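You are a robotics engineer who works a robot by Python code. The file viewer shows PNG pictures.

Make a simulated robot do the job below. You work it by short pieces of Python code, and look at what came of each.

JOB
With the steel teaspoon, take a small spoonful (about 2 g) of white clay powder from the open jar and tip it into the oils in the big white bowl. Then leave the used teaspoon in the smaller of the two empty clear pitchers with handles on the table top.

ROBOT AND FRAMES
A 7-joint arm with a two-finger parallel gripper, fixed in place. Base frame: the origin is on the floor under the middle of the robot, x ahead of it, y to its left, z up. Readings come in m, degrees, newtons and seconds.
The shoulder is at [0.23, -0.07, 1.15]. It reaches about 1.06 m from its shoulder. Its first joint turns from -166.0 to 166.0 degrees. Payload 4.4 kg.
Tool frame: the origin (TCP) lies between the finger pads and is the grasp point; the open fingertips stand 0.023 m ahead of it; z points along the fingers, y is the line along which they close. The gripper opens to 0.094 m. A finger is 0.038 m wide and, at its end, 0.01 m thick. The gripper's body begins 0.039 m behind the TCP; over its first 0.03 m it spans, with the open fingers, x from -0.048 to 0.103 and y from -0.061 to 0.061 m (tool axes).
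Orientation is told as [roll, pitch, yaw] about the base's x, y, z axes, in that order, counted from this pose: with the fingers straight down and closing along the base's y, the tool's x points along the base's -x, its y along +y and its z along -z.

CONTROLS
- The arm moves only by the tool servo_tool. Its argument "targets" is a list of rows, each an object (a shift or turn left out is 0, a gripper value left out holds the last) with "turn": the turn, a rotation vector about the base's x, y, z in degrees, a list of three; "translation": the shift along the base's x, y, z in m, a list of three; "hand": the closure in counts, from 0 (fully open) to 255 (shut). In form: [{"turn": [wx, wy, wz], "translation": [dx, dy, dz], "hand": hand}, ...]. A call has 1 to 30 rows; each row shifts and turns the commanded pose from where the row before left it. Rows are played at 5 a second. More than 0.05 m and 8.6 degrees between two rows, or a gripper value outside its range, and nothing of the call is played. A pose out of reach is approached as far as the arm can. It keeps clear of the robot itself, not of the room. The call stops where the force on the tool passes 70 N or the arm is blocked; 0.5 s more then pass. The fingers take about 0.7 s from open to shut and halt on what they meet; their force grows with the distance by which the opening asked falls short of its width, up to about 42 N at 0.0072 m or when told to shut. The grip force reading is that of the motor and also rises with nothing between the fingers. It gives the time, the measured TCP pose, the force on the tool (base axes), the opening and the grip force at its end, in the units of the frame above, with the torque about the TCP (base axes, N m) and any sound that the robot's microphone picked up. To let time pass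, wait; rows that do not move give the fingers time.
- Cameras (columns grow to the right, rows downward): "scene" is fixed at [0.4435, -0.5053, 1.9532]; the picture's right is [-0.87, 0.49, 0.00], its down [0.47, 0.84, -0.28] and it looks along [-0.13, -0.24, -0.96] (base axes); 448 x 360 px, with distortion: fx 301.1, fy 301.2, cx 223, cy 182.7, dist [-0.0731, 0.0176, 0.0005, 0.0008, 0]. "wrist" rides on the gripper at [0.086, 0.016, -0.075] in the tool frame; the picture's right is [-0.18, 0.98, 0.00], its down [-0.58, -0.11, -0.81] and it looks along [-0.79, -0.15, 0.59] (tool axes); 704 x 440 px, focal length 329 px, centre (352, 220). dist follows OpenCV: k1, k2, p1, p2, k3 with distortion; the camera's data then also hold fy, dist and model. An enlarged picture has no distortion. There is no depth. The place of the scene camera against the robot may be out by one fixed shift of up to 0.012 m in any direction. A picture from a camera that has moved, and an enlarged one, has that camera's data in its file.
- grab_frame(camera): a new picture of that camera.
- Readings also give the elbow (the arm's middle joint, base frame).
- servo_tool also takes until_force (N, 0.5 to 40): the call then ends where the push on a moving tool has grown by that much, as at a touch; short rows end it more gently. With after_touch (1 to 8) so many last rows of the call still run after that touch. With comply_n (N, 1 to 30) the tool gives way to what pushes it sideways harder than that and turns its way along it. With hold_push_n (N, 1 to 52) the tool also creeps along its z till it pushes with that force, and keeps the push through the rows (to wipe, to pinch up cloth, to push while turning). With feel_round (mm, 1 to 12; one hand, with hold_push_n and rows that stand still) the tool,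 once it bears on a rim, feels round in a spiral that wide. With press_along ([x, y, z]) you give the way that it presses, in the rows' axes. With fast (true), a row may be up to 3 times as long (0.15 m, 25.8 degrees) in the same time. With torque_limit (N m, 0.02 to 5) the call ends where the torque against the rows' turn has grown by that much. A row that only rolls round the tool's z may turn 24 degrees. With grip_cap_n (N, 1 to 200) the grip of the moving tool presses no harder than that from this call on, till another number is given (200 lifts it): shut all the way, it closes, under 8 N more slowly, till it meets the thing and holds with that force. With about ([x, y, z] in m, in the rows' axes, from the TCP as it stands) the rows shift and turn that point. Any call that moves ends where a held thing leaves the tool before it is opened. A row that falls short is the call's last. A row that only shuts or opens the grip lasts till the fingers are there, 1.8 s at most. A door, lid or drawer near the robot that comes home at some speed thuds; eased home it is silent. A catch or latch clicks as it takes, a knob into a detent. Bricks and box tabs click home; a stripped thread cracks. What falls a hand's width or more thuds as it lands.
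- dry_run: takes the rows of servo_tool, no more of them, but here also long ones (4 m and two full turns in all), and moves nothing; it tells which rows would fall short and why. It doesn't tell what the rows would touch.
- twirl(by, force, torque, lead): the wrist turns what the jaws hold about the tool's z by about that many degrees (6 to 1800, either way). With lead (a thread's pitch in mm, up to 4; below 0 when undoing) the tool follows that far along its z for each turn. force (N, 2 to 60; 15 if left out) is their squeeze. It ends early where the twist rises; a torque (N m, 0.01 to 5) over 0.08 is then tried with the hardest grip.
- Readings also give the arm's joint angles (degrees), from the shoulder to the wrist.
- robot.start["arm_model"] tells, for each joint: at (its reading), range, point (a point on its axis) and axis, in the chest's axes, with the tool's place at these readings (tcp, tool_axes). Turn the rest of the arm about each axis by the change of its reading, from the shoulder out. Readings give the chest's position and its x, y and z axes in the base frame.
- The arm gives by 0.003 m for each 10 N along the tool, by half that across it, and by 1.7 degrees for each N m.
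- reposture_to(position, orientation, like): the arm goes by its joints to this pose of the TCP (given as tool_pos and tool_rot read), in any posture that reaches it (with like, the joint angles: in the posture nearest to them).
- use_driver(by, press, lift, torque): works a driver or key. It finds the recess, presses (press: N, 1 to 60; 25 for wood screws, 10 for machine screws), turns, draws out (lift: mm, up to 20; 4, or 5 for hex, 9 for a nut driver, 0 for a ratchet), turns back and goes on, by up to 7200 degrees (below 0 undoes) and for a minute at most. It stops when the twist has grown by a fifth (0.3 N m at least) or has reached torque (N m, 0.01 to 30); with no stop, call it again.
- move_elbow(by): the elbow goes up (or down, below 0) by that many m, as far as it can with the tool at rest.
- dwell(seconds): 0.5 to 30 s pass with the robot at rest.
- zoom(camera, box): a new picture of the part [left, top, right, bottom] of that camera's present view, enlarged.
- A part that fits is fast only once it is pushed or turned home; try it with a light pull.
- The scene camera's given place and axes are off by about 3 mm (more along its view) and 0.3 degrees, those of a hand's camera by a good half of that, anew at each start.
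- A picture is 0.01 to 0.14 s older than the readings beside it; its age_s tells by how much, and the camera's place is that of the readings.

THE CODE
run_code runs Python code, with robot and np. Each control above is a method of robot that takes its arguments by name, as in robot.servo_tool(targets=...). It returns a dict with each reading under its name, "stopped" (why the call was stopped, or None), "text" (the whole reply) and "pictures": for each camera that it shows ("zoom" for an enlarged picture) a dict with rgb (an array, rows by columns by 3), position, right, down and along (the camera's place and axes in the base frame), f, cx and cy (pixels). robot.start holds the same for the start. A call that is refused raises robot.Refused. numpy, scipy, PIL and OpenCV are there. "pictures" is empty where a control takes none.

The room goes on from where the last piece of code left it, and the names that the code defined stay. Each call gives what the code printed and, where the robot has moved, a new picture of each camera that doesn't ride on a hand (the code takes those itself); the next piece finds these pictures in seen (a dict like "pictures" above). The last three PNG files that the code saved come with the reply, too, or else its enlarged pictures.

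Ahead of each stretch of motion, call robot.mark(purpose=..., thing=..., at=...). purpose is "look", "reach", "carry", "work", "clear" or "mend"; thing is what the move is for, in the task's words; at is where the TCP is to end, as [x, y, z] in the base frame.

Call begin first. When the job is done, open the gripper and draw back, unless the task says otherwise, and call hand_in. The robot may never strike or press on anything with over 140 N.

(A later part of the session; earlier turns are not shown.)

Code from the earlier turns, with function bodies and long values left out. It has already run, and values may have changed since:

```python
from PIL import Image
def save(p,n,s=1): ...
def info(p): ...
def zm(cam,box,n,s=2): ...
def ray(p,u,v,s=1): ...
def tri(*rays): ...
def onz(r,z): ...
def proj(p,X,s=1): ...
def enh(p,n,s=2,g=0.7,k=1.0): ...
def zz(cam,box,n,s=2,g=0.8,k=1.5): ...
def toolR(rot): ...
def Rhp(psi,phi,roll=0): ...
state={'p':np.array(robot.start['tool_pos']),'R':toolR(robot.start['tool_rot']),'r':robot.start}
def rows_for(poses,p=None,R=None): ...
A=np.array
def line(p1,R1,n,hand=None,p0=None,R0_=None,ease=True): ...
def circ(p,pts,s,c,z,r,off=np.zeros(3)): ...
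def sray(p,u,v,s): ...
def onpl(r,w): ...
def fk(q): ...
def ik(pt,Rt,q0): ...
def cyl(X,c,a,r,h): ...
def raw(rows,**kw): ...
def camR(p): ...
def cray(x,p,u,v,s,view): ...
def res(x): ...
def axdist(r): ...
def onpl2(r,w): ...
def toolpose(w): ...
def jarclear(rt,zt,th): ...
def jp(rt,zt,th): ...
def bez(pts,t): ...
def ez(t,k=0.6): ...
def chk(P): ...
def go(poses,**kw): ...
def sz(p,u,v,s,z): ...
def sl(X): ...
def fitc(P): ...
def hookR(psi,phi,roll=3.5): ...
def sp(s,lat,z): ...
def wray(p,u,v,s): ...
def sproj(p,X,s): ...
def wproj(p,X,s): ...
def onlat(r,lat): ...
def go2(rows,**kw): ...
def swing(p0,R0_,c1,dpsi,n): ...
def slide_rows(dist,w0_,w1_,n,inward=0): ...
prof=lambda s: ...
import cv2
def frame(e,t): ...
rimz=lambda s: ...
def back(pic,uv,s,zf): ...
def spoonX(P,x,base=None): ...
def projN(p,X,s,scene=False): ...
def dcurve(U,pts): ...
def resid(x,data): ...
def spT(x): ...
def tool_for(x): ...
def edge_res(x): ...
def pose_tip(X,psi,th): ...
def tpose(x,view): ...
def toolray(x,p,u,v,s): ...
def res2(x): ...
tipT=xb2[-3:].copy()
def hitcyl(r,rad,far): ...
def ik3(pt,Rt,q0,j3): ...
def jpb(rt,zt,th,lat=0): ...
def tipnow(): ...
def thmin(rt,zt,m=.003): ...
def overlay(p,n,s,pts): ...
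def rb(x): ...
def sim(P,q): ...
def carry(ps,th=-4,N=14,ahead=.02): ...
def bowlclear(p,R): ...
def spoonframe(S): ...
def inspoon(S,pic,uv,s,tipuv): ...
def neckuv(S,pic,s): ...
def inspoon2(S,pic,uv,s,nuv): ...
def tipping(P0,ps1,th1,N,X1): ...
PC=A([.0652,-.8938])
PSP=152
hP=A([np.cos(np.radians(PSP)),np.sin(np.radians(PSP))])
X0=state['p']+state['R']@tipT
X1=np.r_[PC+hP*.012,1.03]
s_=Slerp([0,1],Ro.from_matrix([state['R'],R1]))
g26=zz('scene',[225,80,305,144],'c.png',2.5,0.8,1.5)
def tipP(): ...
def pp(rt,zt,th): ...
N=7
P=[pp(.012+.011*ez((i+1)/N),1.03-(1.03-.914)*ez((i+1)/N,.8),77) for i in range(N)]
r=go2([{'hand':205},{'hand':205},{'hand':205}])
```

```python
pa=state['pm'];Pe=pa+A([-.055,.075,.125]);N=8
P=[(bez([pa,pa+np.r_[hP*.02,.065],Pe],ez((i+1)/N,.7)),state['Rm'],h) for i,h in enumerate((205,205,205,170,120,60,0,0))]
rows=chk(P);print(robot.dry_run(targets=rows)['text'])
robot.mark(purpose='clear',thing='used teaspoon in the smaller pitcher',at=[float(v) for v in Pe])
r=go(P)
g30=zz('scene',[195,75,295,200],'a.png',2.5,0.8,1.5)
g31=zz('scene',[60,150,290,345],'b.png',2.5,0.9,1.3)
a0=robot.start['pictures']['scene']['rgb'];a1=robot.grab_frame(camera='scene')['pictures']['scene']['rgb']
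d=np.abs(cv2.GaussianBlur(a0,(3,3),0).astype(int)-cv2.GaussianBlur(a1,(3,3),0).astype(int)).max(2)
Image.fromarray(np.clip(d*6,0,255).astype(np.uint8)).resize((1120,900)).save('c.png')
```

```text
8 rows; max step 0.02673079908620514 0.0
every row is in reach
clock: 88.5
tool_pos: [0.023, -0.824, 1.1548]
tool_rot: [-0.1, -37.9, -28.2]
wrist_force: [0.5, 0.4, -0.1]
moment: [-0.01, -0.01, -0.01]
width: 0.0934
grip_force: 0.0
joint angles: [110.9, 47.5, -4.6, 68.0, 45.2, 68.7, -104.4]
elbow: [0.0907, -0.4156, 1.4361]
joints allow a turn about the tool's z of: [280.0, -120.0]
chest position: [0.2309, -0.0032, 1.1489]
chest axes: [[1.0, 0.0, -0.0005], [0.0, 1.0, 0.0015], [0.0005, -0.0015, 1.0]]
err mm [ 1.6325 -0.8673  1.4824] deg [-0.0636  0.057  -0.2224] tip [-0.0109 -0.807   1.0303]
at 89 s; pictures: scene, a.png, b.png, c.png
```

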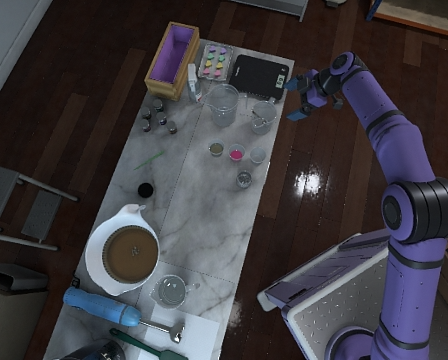

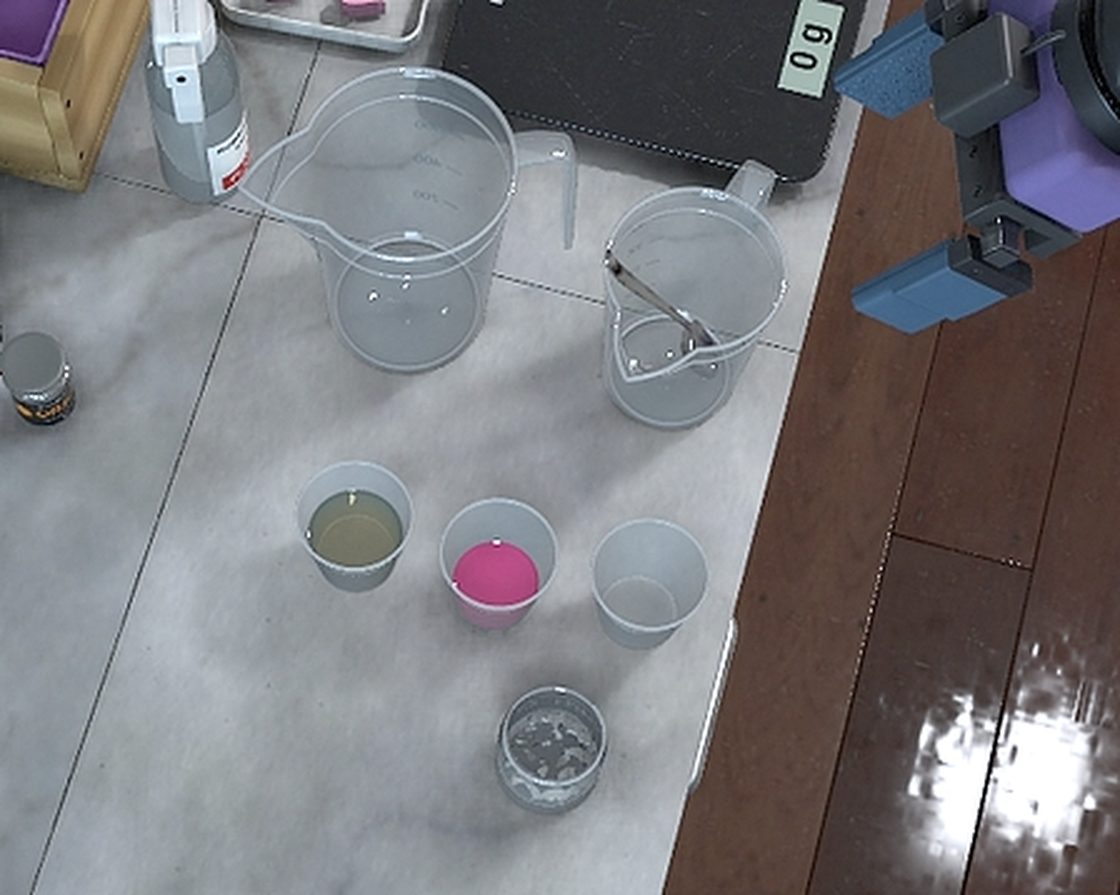

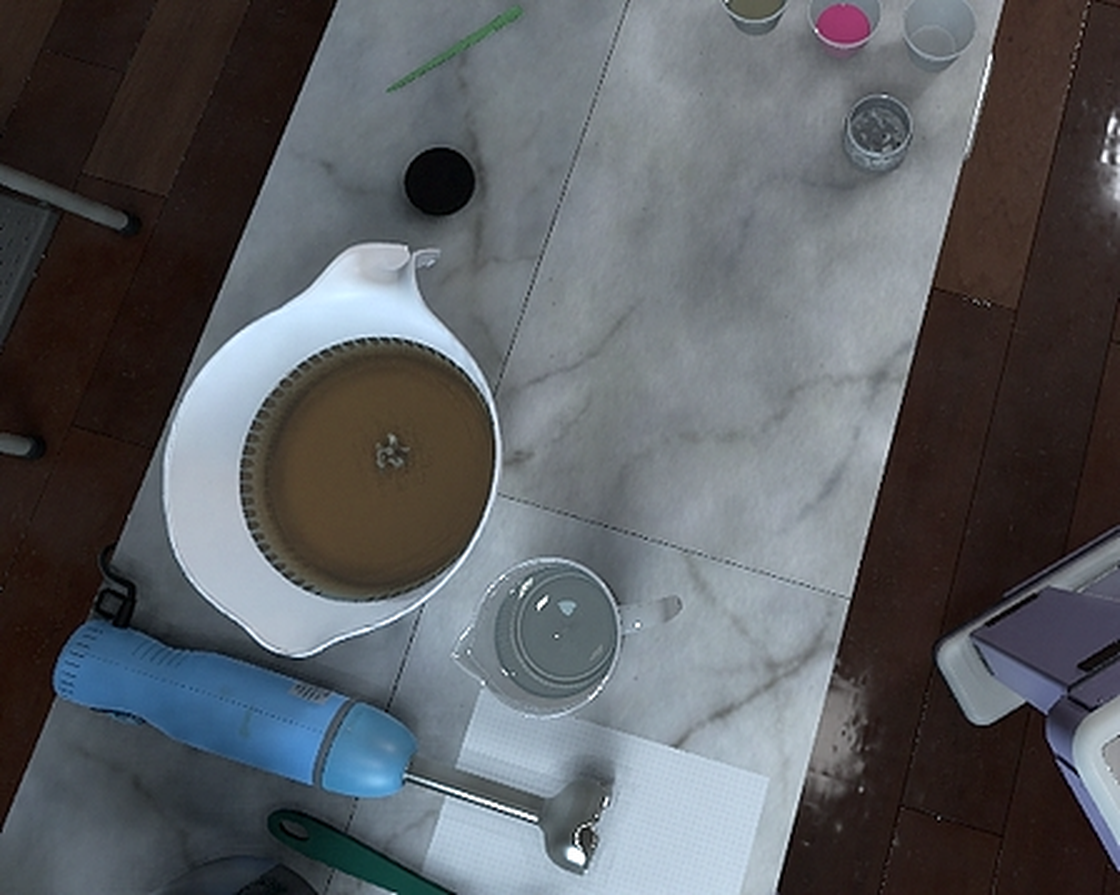

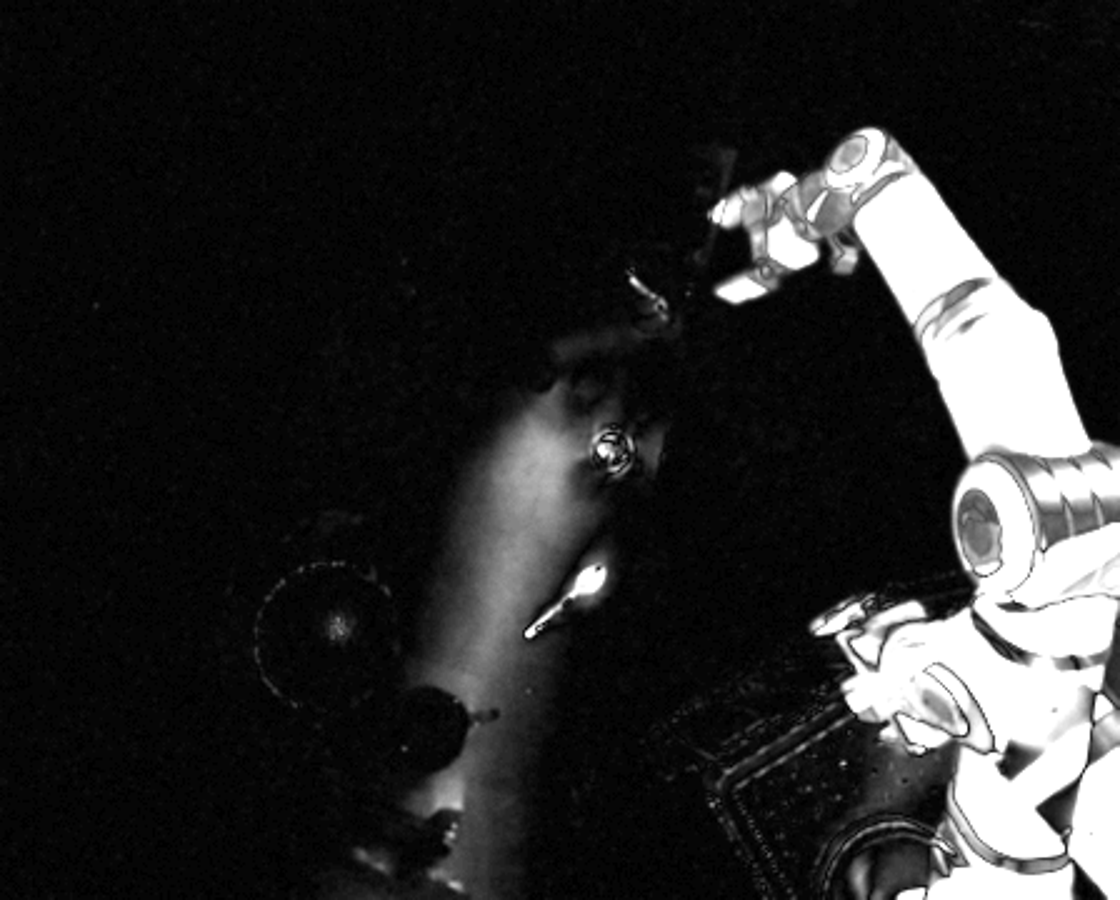

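Request:
hand_in()

```text
Handed in.
```

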